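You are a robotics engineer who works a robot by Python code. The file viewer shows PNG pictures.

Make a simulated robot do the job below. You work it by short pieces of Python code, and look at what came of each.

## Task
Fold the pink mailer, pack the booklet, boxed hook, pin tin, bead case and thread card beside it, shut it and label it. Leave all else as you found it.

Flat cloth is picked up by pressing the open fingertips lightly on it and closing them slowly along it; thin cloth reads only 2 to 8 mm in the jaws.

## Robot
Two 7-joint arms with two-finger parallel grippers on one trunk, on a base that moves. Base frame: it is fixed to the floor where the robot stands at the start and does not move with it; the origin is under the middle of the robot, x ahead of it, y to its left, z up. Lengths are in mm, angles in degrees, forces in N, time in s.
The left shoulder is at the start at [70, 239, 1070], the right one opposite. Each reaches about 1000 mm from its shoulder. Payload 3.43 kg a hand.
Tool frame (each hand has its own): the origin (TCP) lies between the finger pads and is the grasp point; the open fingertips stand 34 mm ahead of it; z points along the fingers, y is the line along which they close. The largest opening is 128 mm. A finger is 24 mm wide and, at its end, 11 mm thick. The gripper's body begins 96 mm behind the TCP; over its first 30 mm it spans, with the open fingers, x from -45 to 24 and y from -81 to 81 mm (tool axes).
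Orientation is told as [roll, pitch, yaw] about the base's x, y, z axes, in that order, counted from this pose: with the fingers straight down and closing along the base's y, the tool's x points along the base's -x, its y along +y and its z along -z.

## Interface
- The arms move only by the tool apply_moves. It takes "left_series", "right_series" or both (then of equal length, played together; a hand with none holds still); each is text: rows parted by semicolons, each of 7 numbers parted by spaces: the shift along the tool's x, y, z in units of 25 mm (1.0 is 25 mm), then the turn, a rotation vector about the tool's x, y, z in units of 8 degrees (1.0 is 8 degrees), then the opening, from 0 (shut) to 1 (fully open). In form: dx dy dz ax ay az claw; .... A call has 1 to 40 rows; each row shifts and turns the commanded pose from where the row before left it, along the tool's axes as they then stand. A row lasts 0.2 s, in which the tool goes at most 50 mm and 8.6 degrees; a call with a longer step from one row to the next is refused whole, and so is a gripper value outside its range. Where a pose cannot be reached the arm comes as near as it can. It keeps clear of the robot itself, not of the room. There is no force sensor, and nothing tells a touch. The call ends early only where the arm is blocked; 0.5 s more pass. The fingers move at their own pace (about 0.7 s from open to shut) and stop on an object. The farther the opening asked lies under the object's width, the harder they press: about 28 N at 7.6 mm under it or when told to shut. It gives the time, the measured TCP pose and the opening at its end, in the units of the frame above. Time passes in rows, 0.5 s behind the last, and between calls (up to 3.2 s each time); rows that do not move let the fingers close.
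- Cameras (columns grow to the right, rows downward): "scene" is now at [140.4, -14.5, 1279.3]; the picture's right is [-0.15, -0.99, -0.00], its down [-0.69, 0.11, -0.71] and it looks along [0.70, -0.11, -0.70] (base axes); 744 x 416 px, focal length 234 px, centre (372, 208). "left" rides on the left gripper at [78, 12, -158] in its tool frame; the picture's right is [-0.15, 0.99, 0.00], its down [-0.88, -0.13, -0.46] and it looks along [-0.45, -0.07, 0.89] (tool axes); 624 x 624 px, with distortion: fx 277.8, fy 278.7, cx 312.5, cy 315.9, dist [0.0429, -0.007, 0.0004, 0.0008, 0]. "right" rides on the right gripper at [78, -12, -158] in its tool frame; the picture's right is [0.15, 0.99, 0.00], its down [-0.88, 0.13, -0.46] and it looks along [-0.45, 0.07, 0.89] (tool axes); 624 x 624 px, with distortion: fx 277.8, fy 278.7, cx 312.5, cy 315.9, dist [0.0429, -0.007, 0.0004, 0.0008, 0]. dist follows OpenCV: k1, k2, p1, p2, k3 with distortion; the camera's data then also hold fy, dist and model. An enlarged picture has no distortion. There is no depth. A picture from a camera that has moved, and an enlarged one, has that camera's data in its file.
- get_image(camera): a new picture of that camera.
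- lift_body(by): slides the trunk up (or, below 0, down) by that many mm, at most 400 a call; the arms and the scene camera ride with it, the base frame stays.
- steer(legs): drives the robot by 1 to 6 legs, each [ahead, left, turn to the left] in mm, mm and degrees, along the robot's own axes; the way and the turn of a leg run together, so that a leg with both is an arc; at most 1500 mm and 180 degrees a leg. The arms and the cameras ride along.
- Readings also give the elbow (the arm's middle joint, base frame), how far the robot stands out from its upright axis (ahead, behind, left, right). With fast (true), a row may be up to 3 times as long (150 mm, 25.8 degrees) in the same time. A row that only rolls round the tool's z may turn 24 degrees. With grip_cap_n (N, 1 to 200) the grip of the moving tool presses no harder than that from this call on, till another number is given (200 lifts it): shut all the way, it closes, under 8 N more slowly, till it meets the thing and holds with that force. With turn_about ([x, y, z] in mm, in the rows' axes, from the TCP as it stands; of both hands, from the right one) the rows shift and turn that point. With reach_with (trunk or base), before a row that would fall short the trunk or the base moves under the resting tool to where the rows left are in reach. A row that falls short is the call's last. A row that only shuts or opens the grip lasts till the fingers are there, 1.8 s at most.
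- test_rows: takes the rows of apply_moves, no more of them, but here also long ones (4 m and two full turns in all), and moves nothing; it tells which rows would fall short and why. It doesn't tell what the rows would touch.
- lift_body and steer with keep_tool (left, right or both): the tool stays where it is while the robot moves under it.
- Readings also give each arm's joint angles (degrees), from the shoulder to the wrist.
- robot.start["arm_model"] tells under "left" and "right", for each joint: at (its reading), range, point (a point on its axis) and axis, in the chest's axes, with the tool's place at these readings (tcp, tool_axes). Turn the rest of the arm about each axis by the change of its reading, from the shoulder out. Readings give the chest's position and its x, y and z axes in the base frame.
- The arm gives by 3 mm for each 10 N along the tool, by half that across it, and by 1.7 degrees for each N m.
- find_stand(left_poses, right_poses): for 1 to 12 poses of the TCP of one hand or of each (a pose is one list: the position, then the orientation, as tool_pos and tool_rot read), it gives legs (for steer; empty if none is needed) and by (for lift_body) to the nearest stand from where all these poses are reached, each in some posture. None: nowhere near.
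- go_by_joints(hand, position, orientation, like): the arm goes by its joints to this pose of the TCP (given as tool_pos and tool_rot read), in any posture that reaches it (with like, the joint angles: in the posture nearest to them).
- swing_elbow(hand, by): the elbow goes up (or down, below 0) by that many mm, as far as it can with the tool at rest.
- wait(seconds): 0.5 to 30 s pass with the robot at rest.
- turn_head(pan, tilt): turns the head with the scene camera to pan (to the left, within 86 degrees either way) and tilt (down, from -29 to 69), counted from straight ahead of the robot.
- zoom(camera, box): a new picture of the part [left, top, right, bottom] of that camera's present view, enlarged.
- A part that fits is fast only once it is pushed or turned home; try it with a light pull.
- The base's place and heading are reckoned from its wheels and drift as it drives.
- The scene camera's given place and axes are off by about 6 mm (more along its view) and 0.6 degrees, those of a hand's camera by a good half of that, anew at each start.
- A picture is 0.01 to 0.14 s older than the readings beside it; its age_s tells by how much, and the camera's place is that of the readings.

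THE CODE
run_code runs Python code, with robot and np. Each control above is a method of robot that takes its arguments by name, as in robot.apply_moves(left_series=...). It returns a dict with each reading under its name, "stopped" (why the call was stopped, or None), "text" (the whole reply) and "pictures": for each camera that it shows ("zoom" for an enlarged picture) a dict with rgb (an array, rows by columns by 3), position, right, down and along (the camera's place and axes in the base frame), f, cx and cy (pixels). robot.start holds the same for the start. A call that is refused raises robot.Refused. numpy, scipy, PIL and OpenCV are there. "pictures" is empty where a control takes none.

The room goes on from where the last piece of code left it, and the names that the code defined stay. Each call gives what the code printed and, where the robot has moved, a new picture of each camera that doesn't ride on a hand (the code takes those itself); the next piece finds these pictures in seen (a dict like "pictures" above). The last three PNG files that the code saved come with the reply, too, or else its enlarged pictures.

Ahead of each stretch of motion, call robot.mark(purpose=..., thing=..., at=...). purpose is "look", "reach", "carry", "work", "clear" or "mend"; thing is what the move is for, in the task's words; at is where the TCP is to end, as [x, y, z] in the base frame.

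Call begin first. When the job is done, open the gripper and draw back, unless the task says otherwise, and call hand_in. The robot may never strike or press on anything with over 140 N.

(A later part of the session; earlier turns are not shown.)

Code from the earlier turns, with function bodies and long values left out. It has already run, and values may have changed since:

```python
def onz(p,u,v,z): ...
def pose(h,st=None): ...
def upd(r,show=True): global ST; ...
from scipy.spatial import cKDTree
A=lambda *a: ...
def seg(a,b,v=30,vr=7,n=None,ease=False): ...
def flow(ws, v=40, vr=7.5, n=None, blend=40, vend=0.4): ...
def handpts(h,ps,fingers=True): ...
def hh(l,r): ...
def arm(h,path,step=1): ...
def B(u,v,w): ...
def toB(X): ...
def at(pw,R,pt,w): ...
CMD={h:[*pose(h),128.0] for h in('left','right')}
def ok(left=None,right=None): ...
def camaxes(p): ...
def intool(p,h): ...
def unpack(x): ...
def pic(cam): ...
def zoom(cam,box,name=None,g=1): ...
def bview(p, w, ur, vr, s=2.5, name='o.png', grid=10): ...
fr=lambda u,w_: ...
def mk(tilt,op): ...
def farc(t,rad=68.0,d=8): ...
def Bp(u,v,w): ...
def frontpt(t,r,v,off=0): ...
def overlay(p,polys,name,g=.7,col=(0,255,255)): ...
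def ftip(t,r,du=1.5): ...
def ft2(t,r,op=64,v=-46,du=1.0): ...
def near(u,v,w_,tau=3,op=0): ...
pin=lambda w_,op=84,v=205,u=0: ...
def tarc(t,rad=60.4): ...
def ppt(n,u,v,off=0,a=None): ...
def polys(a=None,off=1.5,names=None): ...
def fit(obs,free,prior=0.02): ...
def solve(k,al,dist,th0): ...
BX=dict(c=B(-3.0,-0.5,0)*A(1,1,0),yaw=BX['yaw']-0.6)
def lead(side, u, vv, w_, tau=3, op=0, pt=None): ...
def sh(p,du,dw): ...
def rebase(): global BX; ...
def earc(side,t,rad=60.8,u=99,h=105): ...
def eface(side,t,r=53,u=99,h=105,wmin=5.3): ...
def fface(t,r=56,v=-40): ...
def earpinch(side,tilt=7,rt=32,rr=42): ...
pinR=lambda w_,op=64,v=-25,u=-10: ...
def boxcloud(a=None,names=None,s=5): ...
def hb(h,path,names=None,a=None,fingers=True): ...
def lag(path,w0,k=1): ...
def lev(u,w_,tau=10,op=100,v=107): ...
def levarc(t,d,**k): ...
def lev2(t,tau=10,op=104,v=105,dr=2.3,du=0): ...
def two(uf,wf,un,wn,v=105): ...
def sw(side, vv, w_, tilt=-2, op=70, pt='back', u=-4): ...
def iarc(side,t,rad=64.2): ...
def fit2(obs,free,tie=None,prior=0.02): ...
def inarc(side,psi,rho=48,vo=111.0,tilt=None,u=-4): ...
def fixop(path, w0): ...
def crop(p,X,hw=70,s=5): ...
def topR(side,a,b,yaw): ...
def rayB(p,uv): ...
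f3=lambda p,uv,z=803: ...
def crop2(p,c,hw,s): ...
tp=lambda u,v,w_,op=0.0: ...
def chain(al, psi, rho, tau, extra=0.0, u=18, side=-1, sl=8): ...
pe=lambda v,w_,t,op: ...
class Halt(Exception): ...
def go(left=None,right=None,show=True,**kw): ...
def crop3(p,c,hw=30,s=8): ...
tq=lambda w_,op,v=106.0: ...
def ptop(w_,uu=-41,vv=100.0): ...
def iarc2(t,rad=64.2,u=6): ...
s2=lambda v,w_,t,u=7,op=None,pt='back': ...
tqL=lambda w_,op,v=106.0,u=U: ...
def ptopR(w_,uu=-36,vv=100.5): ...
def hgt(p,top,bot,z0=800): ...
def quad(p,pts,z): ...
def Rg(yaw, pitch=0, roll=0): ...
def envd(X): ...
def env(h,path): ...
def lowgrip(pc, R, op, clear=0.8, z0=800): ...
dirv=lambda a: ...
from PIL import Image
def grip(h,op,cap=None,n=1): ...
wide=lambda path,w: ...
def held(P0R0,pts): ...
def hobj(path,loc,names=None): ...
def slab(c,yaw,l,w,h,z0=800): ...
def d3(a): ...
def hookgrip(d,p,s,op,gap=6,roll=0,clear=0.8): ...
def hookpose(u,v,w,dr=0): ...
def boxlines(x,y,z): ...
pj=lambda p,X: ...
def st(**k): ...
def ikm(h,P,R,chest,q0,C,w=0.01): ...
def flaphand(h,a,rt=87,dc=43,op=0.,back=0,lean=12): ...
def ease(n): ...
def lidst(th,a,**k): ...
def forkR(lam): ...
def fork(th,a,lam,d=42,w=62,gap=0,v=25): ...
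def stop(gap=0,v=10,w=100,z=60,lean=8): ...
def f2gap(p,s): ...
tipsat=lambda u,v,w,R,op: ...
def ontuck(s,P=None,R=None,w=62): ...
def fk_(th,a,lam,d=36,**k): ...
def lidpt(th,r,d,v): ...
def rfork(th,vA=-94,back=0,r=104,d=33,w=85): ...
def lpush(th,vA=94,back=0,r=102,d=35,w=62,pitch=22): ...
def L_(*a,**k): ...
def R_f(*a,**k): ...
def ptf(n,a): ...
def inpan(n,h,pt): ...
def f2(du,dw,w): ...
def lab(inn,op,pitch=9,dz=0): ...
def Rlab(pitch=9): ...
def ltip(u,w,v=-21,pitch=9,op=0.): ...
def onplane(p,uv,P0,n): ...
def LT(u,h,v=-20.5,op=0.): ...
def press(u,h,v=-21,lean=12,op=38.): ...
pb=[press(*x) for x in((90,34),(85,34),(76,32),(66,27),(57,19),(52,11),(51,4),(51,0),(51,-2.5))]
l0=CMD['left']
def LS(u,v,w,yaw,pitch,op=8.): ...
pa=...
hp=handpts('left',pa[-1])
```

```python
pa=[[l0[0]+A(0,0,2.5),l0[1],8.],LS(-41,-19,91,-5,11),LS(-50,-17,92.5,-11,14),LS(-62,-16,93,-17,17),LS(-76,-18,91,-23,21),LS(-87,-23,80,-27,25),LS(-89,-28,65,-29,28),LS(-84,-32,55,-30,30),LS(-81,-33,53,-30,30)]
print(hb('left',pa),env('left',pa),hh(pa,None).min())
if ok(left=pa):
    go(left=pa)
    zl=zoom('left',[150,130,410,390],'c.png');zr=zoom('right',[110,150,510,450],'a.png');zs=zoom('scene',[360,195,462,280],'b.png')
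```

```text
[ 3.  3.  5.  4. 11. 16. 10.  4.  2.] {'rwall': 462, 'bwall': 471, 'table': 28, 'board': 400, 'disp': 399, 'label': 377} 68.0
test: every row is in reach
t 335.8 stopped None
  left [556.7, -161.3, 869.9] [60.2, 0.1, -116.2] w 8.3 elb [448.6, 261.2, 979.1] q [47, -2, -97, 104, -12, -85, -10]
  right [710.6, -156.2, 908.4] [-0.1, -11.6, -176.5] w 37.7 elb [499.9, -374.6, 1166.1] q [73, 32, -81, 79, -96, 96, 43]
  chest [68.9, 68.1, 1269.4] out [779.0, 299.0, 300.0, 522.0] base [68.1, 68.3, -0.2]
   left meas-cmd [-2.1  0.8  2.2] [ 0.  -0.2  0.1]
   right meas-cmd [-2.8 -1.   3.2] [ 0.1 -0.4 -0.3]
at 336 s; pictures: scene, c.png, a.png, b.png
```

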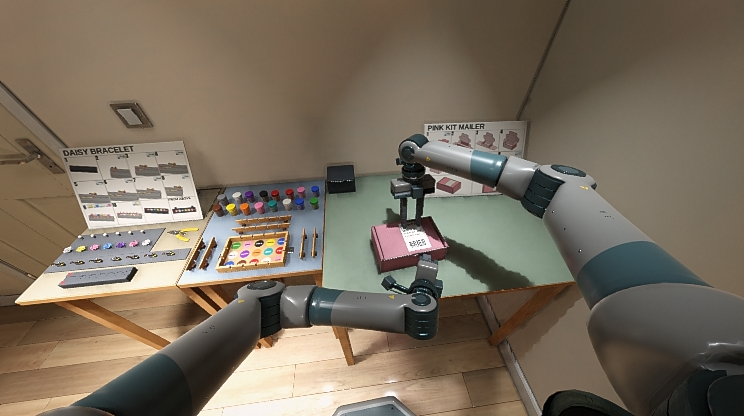

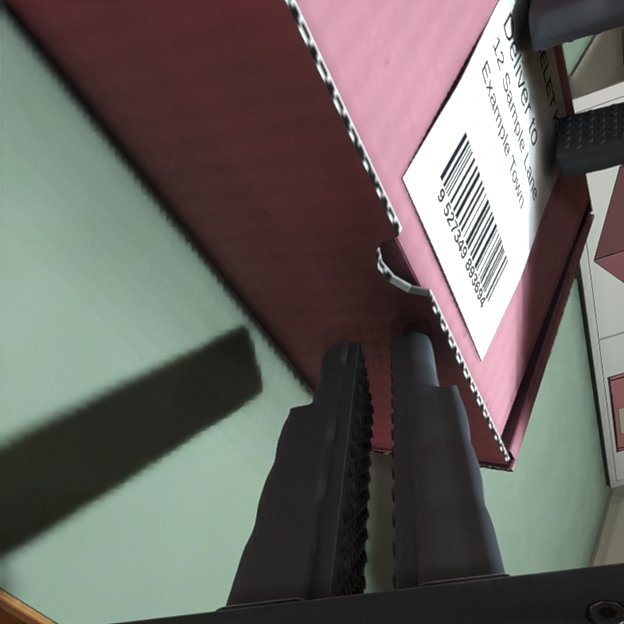

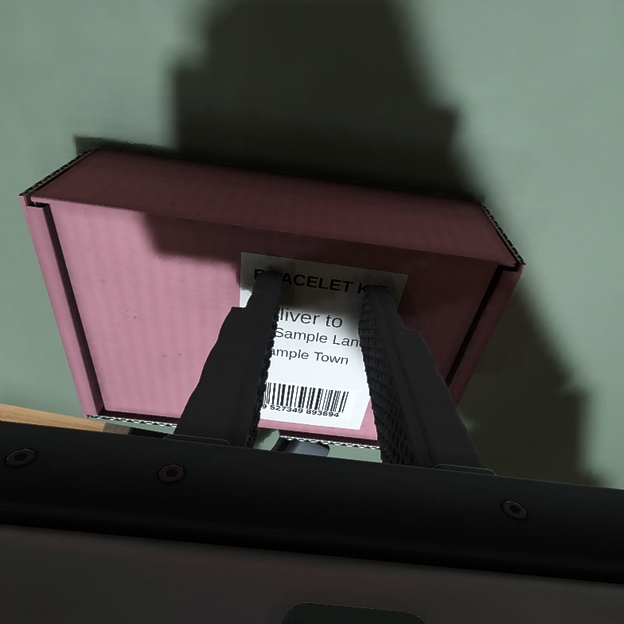

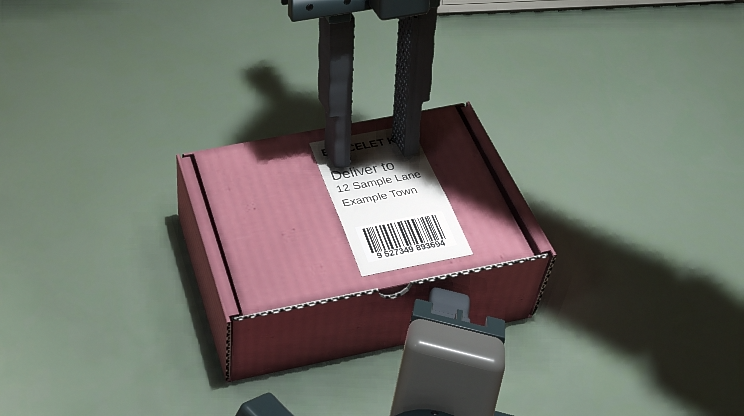

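```python
robot.mark(purpose='work',thing='label',at=[float(x) for x in press(-50,-4)[0]])
before=[toB(onz(zr,*uv,872.8)).round(1) for uv in((242,252),(409,275))]
l0=CMD['left']
pb=[press(48,-2.2),press(42,-2.0),press(36,-2.0)]
pa=seg(l0,[l0[0]+d3(BX['yaw'])*2.5,l0[1],8.],n=3)
go(pa,pb)
zr=zoom('right',[110,150,510,450],'a.png');zs=zoom('scene',[360,195,462,280],'b.png');print(before)
```

```text
t 337.0 stopped None
  left [559.1, -160.7, 870.0] [60.1, 0.0, -116.4] w 8.1 elb [446.3, 259.6, 979.9] q [47, -2, -97, 104, -12, -85, -10]
  right [698.7, -155.4, 908.8] [0.0, -11.1, -176.2] w 37.7 elb [495.1, -383.0, 1163.8] q [73, 34, -81, 83, -96, 96, 45]
  chest [69.6, 69.5, 1269.9] out [766.0, 299.0, 300.0, 531.0] base [68.1, 68.3, -0.2]
   left meas-cmd [-2.2  1.3  2.3] [-0.  -0.1 -0.1]
   right meas-cmd [0.2 0.8 3.1] [ 0.1 -0.9  0.1]
[array([56.2, 17. , 72.8]), array([ 55.9, -59.3,  72.8])]
at 337 s; pictures: scene, a.png, b.png
```

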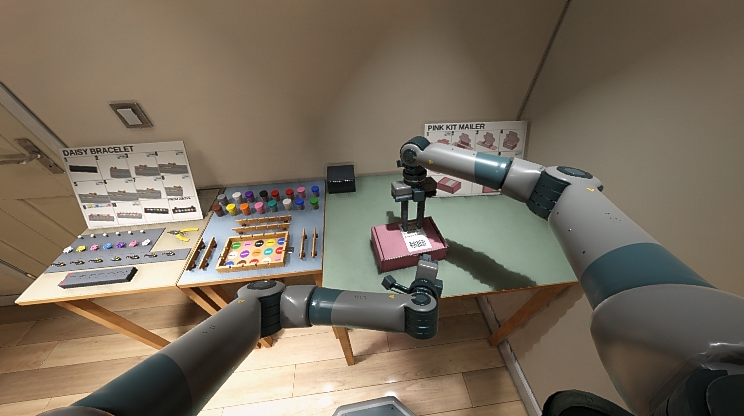

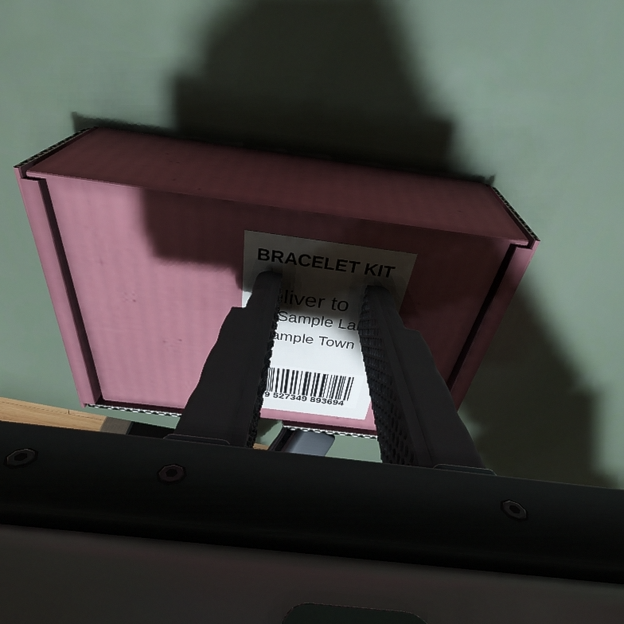

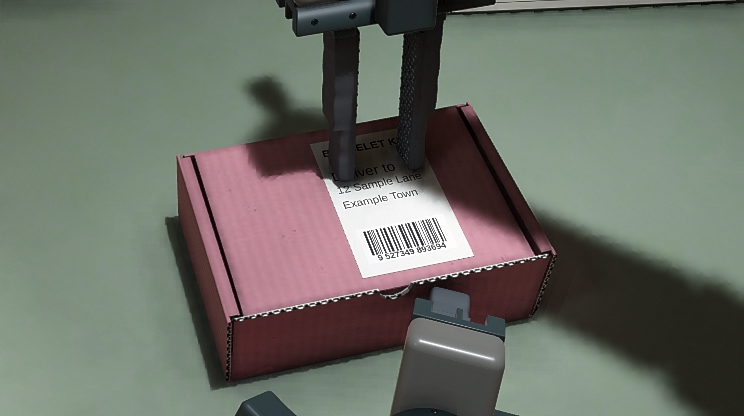

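```python
now=[toB(onz(zr,*uv,872.8)).round(1) for uv in((245,230),(418,254))];print(now,'hinge',toB(onz(zr,330,208,872.8)))
if abs(now[0][0]-before[0][0])<2.5:
    us=[30,19,7,-5,-17,-29,-40,-48,-52]
    pb=[press(u,-2.0-1.6*(36-u)/88) for u in us]
    print(hh(None,pb).min())
    if ok(right=pb):
        go(right=pb)
        zr=zoom('right',[110,60,510,400],'a.png');zs=zoom('scene',[360,195,462,280],'b.png');zl=zoom('left',[150,130,410,390],'c.png')
        P,R=pose('right');print('right corner',toB(P+R@A(11,0,34)))
```

```text
[array([53.9, 16.4, 72.8]), array([ 53.9, -60.2,  72.8])] hinge [ 69.  -18.5  72.8]
9.0
test: every row is in reach
t 339.4 stopped None
  left [559.3, -160.5, 870.1] [60.1, 0.0, -116.3] w 8.1 elb [446.3, 259.6, 979.9] q [47, -2, -97, 104, -12, -85, -10]
  right [611.0, -162.5, 906.8] [0.1, -11.1, -176.2] w 38.0 elb [455.8, -431.7, 1153.9] q [70, 42, -81, 103, -97, 95, 56]
  chest [69.5, 69.2, 1269.9] out [678.0, 299.0, 300.0, 579.0] base [68.1, 68.2, -0.2]
   left meas-cmd [-2.   1.5  2.4] [-0.  -0.1 -0. ]
   right meas-cmd [ 0.4 -0.6  2.7] [-0.  -0.9  0.1]
right corner [-50.1 -22.1  71.3]
at 339 s; pictures: scene, a.png, b.png, c.png
```

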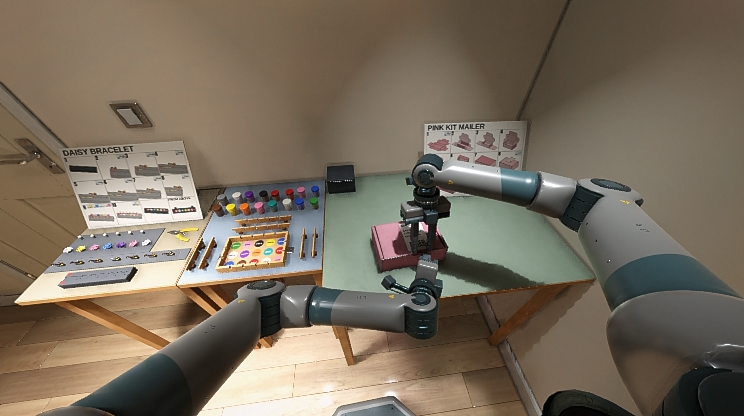

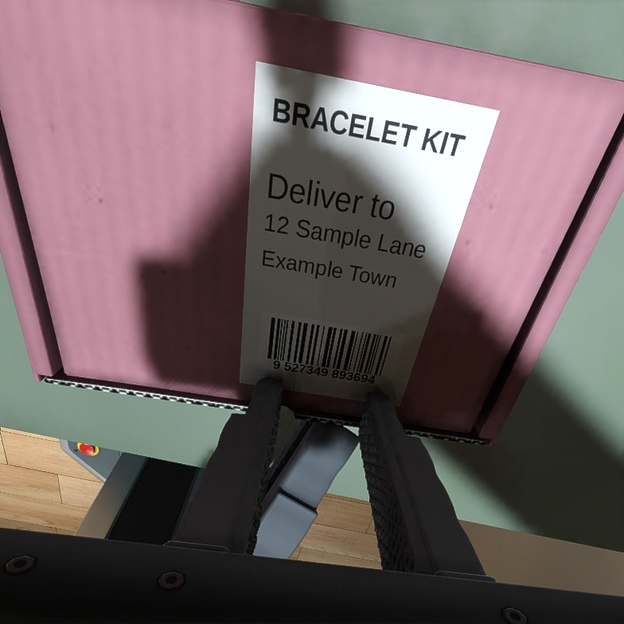

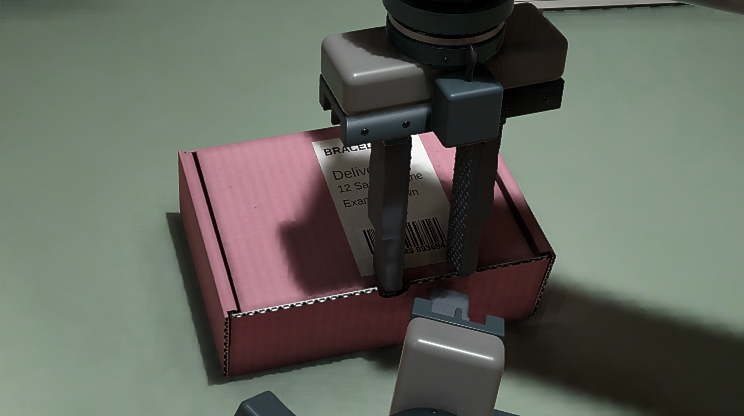

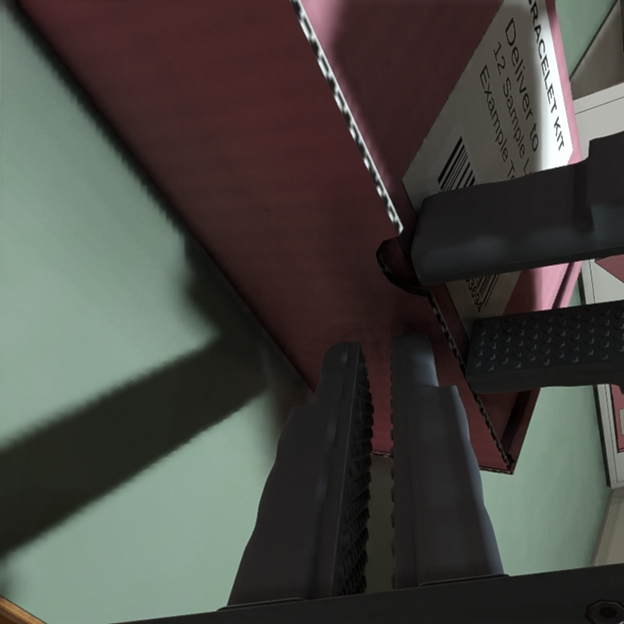

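```python
l0,r0=CMD['left'],CMD['right']
le=LS(-105,150,190,-35,48,op=90)
wl=[l0,LS(-92,-24,58,-32,31),LS(-108,40,110,-35,40,op=40),le]
re=tipsat(-5,-215,200,Rg(BX['yaw']-180,6),90)
wr=[r0,[r0[0]+A(0,0,32),r0[1],38],[r0[0]+A(8,-45,85),r0[1],60],re]
pa=flow(wl,v=36,vr=6,blend=20);pb=flow(wr,v=36,vr=6,blend=20,n=len(pa));pa=flow(wl,v=36,vr=6,blend=20,n=len(pb))
pa=fixop(pa,8);pb=fixop(pb,38)
c1,c2,c4=hb('left',pa),hb('right',pb),hh(pa,pb);print(len(pa),c1,c2,c4,env('left',pa),env('right',pb),[round(p[2]) for p in pa],[round(p[2]) for p in pb]);arm('right',pb,4)
robot.mark(purpose='clear',thing='pink mailer',at=[float(x) for x in re[0]])
if c1[1:].min()>=9 and c2[1:].min()>=9 and c4[1:].min()>=20 and ok(pa,pb):
    go(pa,pb)
    zs=zoom('scene',[362,208,458,280],'a.png');zl=zoom('left',[100,40,500,440],'b.png');zr=zoom('right',[0,60,400,460],'c.png')
```

```text
10 [  7.  16.  30.  43.  54.  62.  74.  95. 112. 121.] [ 10.  34.  58.  78.  91.  99. 107. 117. 129. 137.] [ 20.  27.  38.  58.  93. 135. 181. 225. 260. 276.] {'rwall': 521, 'bwall': 511, 'table': 41, 'board': 999, 'disp': 432, 'label': 402} {'rwall': 270, 'bwall': 297, 'table': 80, 'board': 272, 'disp': 324, 'label': 306} [8, 14, 25, 36, 46, 57, 67, 77, 86, 90] [38, 38, 50, 59, 66, 71, 77, 83, 88, 88]
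   0 [ 611. -162.  917.] [70, 42, -80, 101, -95, 96, 55] 0.0 [ 458. -430. 1160.]
   4 [ 629. -234.  997.] [77, 48, -77, 100, -90, 102, 48] 0.0 [ 435. -469. 1206.]
   8 [ 672. -340. 1030.] [80, 55, -75, 90, -92, 102, 31] 0.0 [ 404. -501. 1230.]
   9 [ 676. -352. 1034.] [80, 55, -75, 89, -93, 102, 29] 0.0 [ 402. -504. 1232.]
test: every row is in reach
t 342.0 stopped None
  left [528.4, 16.5, 1018.2] [42.3, -0.1, -121.5] w 90.2 elb [506.7, 391.6, 1066.1] q [61, 16, -78, 140, 29, -105, -19]
  right [676.1, -352.8, 1035.5] [0.0, -5.8, -176.2] w 87.5 elb [400.1, -509.8, 1235.5] q [81, 56, -76, 91, -92, 102, 30]
  chest [70.3, 67.8, 1267.0] out [727.0, 299.0, 403.0, 658.0] base [68.1, 68.2, -0.2]
   left meas-cmd [-1.5 -1.2  5.2] [-0.2 -0.2 -0.2]
   right meas-cmd [-0.3 -1.2  1.7] [ 0.  -0.2  0.1]
at 342 s; pictures: scene, a.png, b.png, c.png
```

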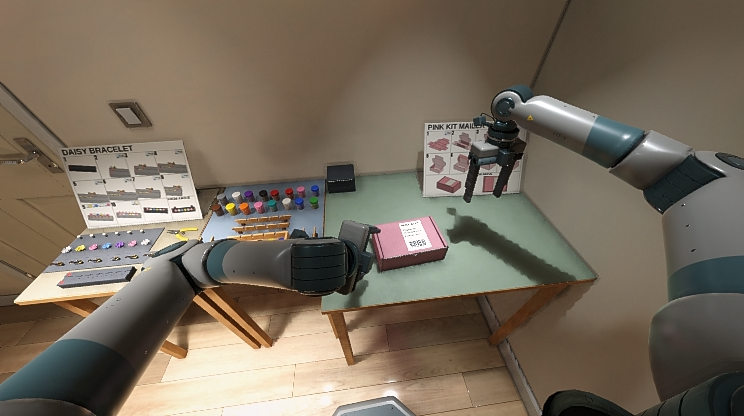

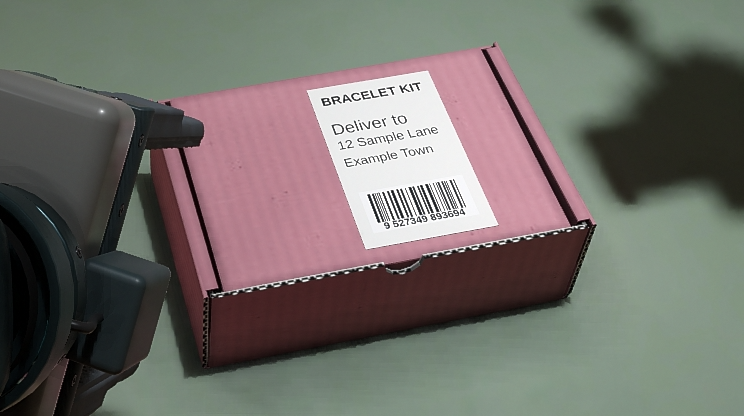

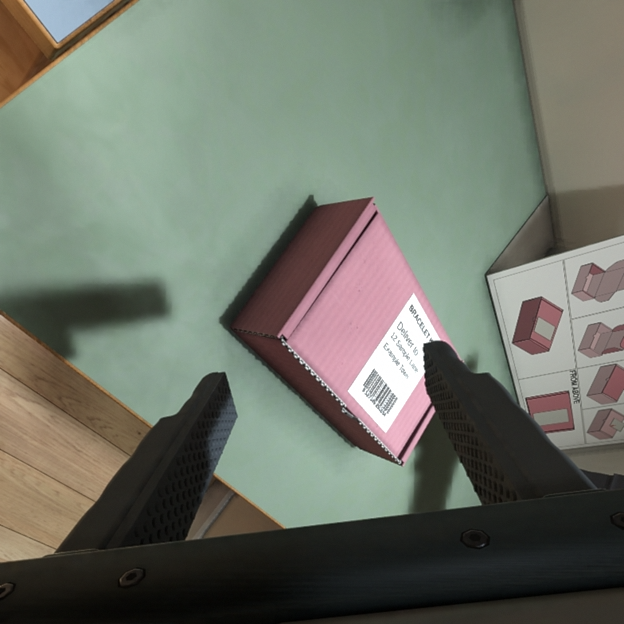

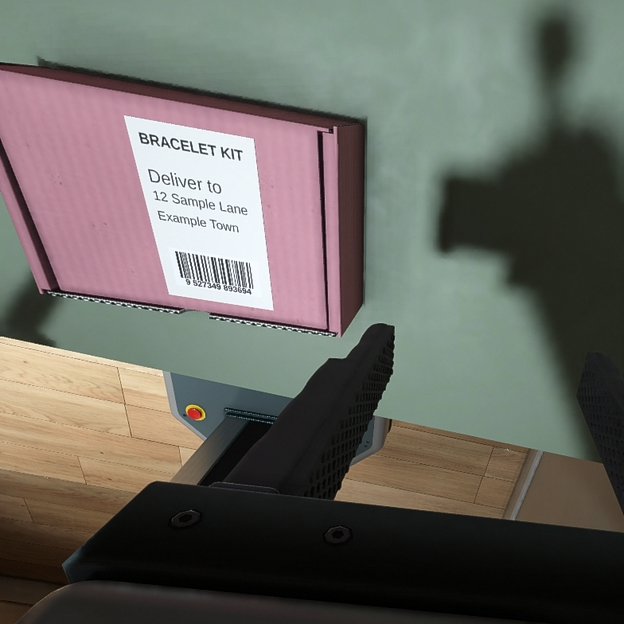

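```python
Q=np.array([onz(zr,*uv,872.3) for uv in((124,115),(254,138),(274,311),(170,294))]);Ld=np.array([onz(zr,*uv,872.3) for uv in((319,132),(327,331),(52,290))])
ev=Ld[2]-Ld[1];ev/=np.linalg.norm(ev);eu=A(ev[1],-ev[0],0);c0=(Ld[0]+Ld[2])/2
print('lid size',np.linalg.norm(Ld[0]-Ld[1]),np.linalg.norm(Ld[2]-Ld[1]));print('label corners on lid',[(round((q-c0)@eu,1),round((q-c0)@ev,1)) for q in Q])
r=robot.wait(seconds=2);upd(r,False)
z2=zoom('left',[270,215,410,355],'a.png')
ps=pic('scene');s0=robot.start['pictures']['scene']
I=Image.new('RGB',(1488,832));I.paste(Image.fromarray(s0['rgb']),(0,0));I.paste(Image.fromarray(ps['rgb']),(744,0))
za_=zoom('scene',[170,160,370,290],'t.png');zb2_=zoom('scene',[362,208,458,280],'t.png')
I.paste(Image.fromarray(za_['rgb']),(0,416));I.paste(Image.fromarray(zb2_['rgb']),(744,416));I.save('b.png')
```

```text
lid size 132.11290990762208 199.02212411928957
label corners on lid [(np.float64(56.7), np.float64(16.3)), (np.float64(56.6), np.float64(-59.7)), (np.float64(-56.1), np.float64(-61.1)), (np.float64(-55.1), np.float64(13.5))]
at 344 s; pictures: scene, a.png, t.png, b.png
```

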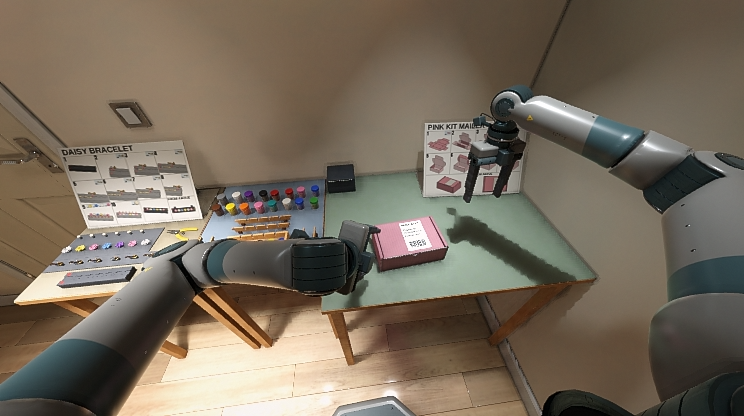

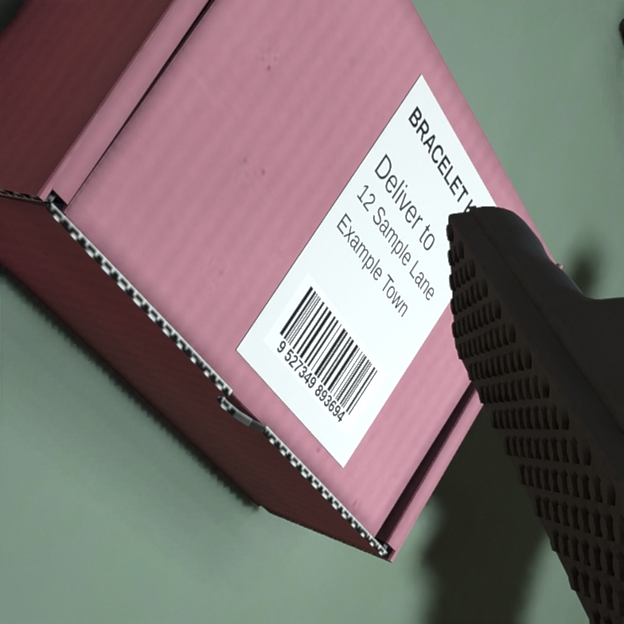

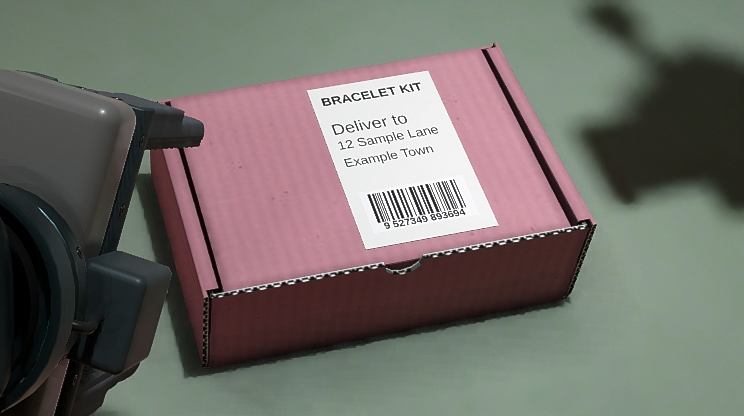

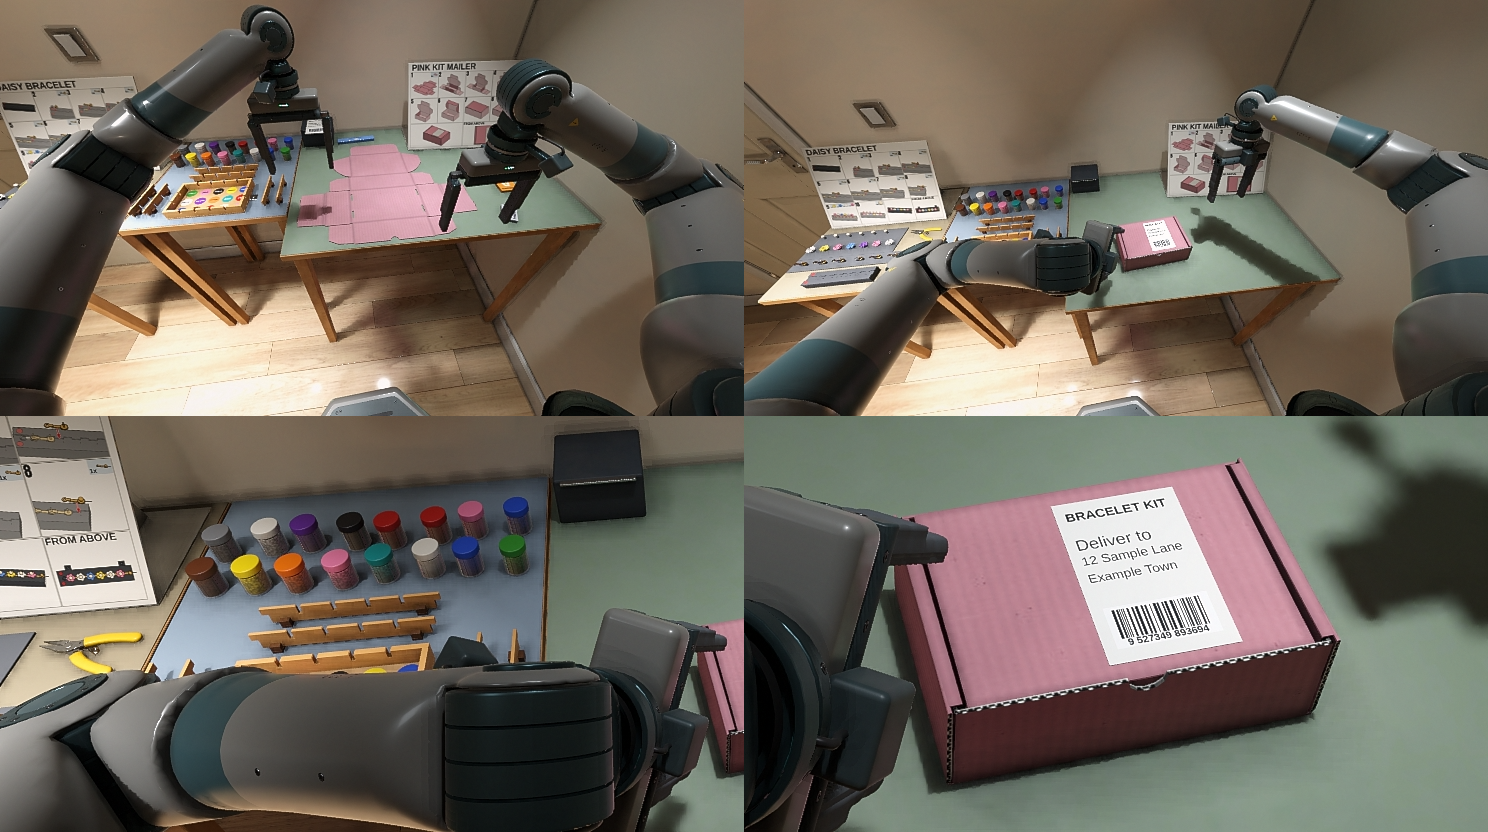

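Request:
hand_in()

```text
Handed in.
```

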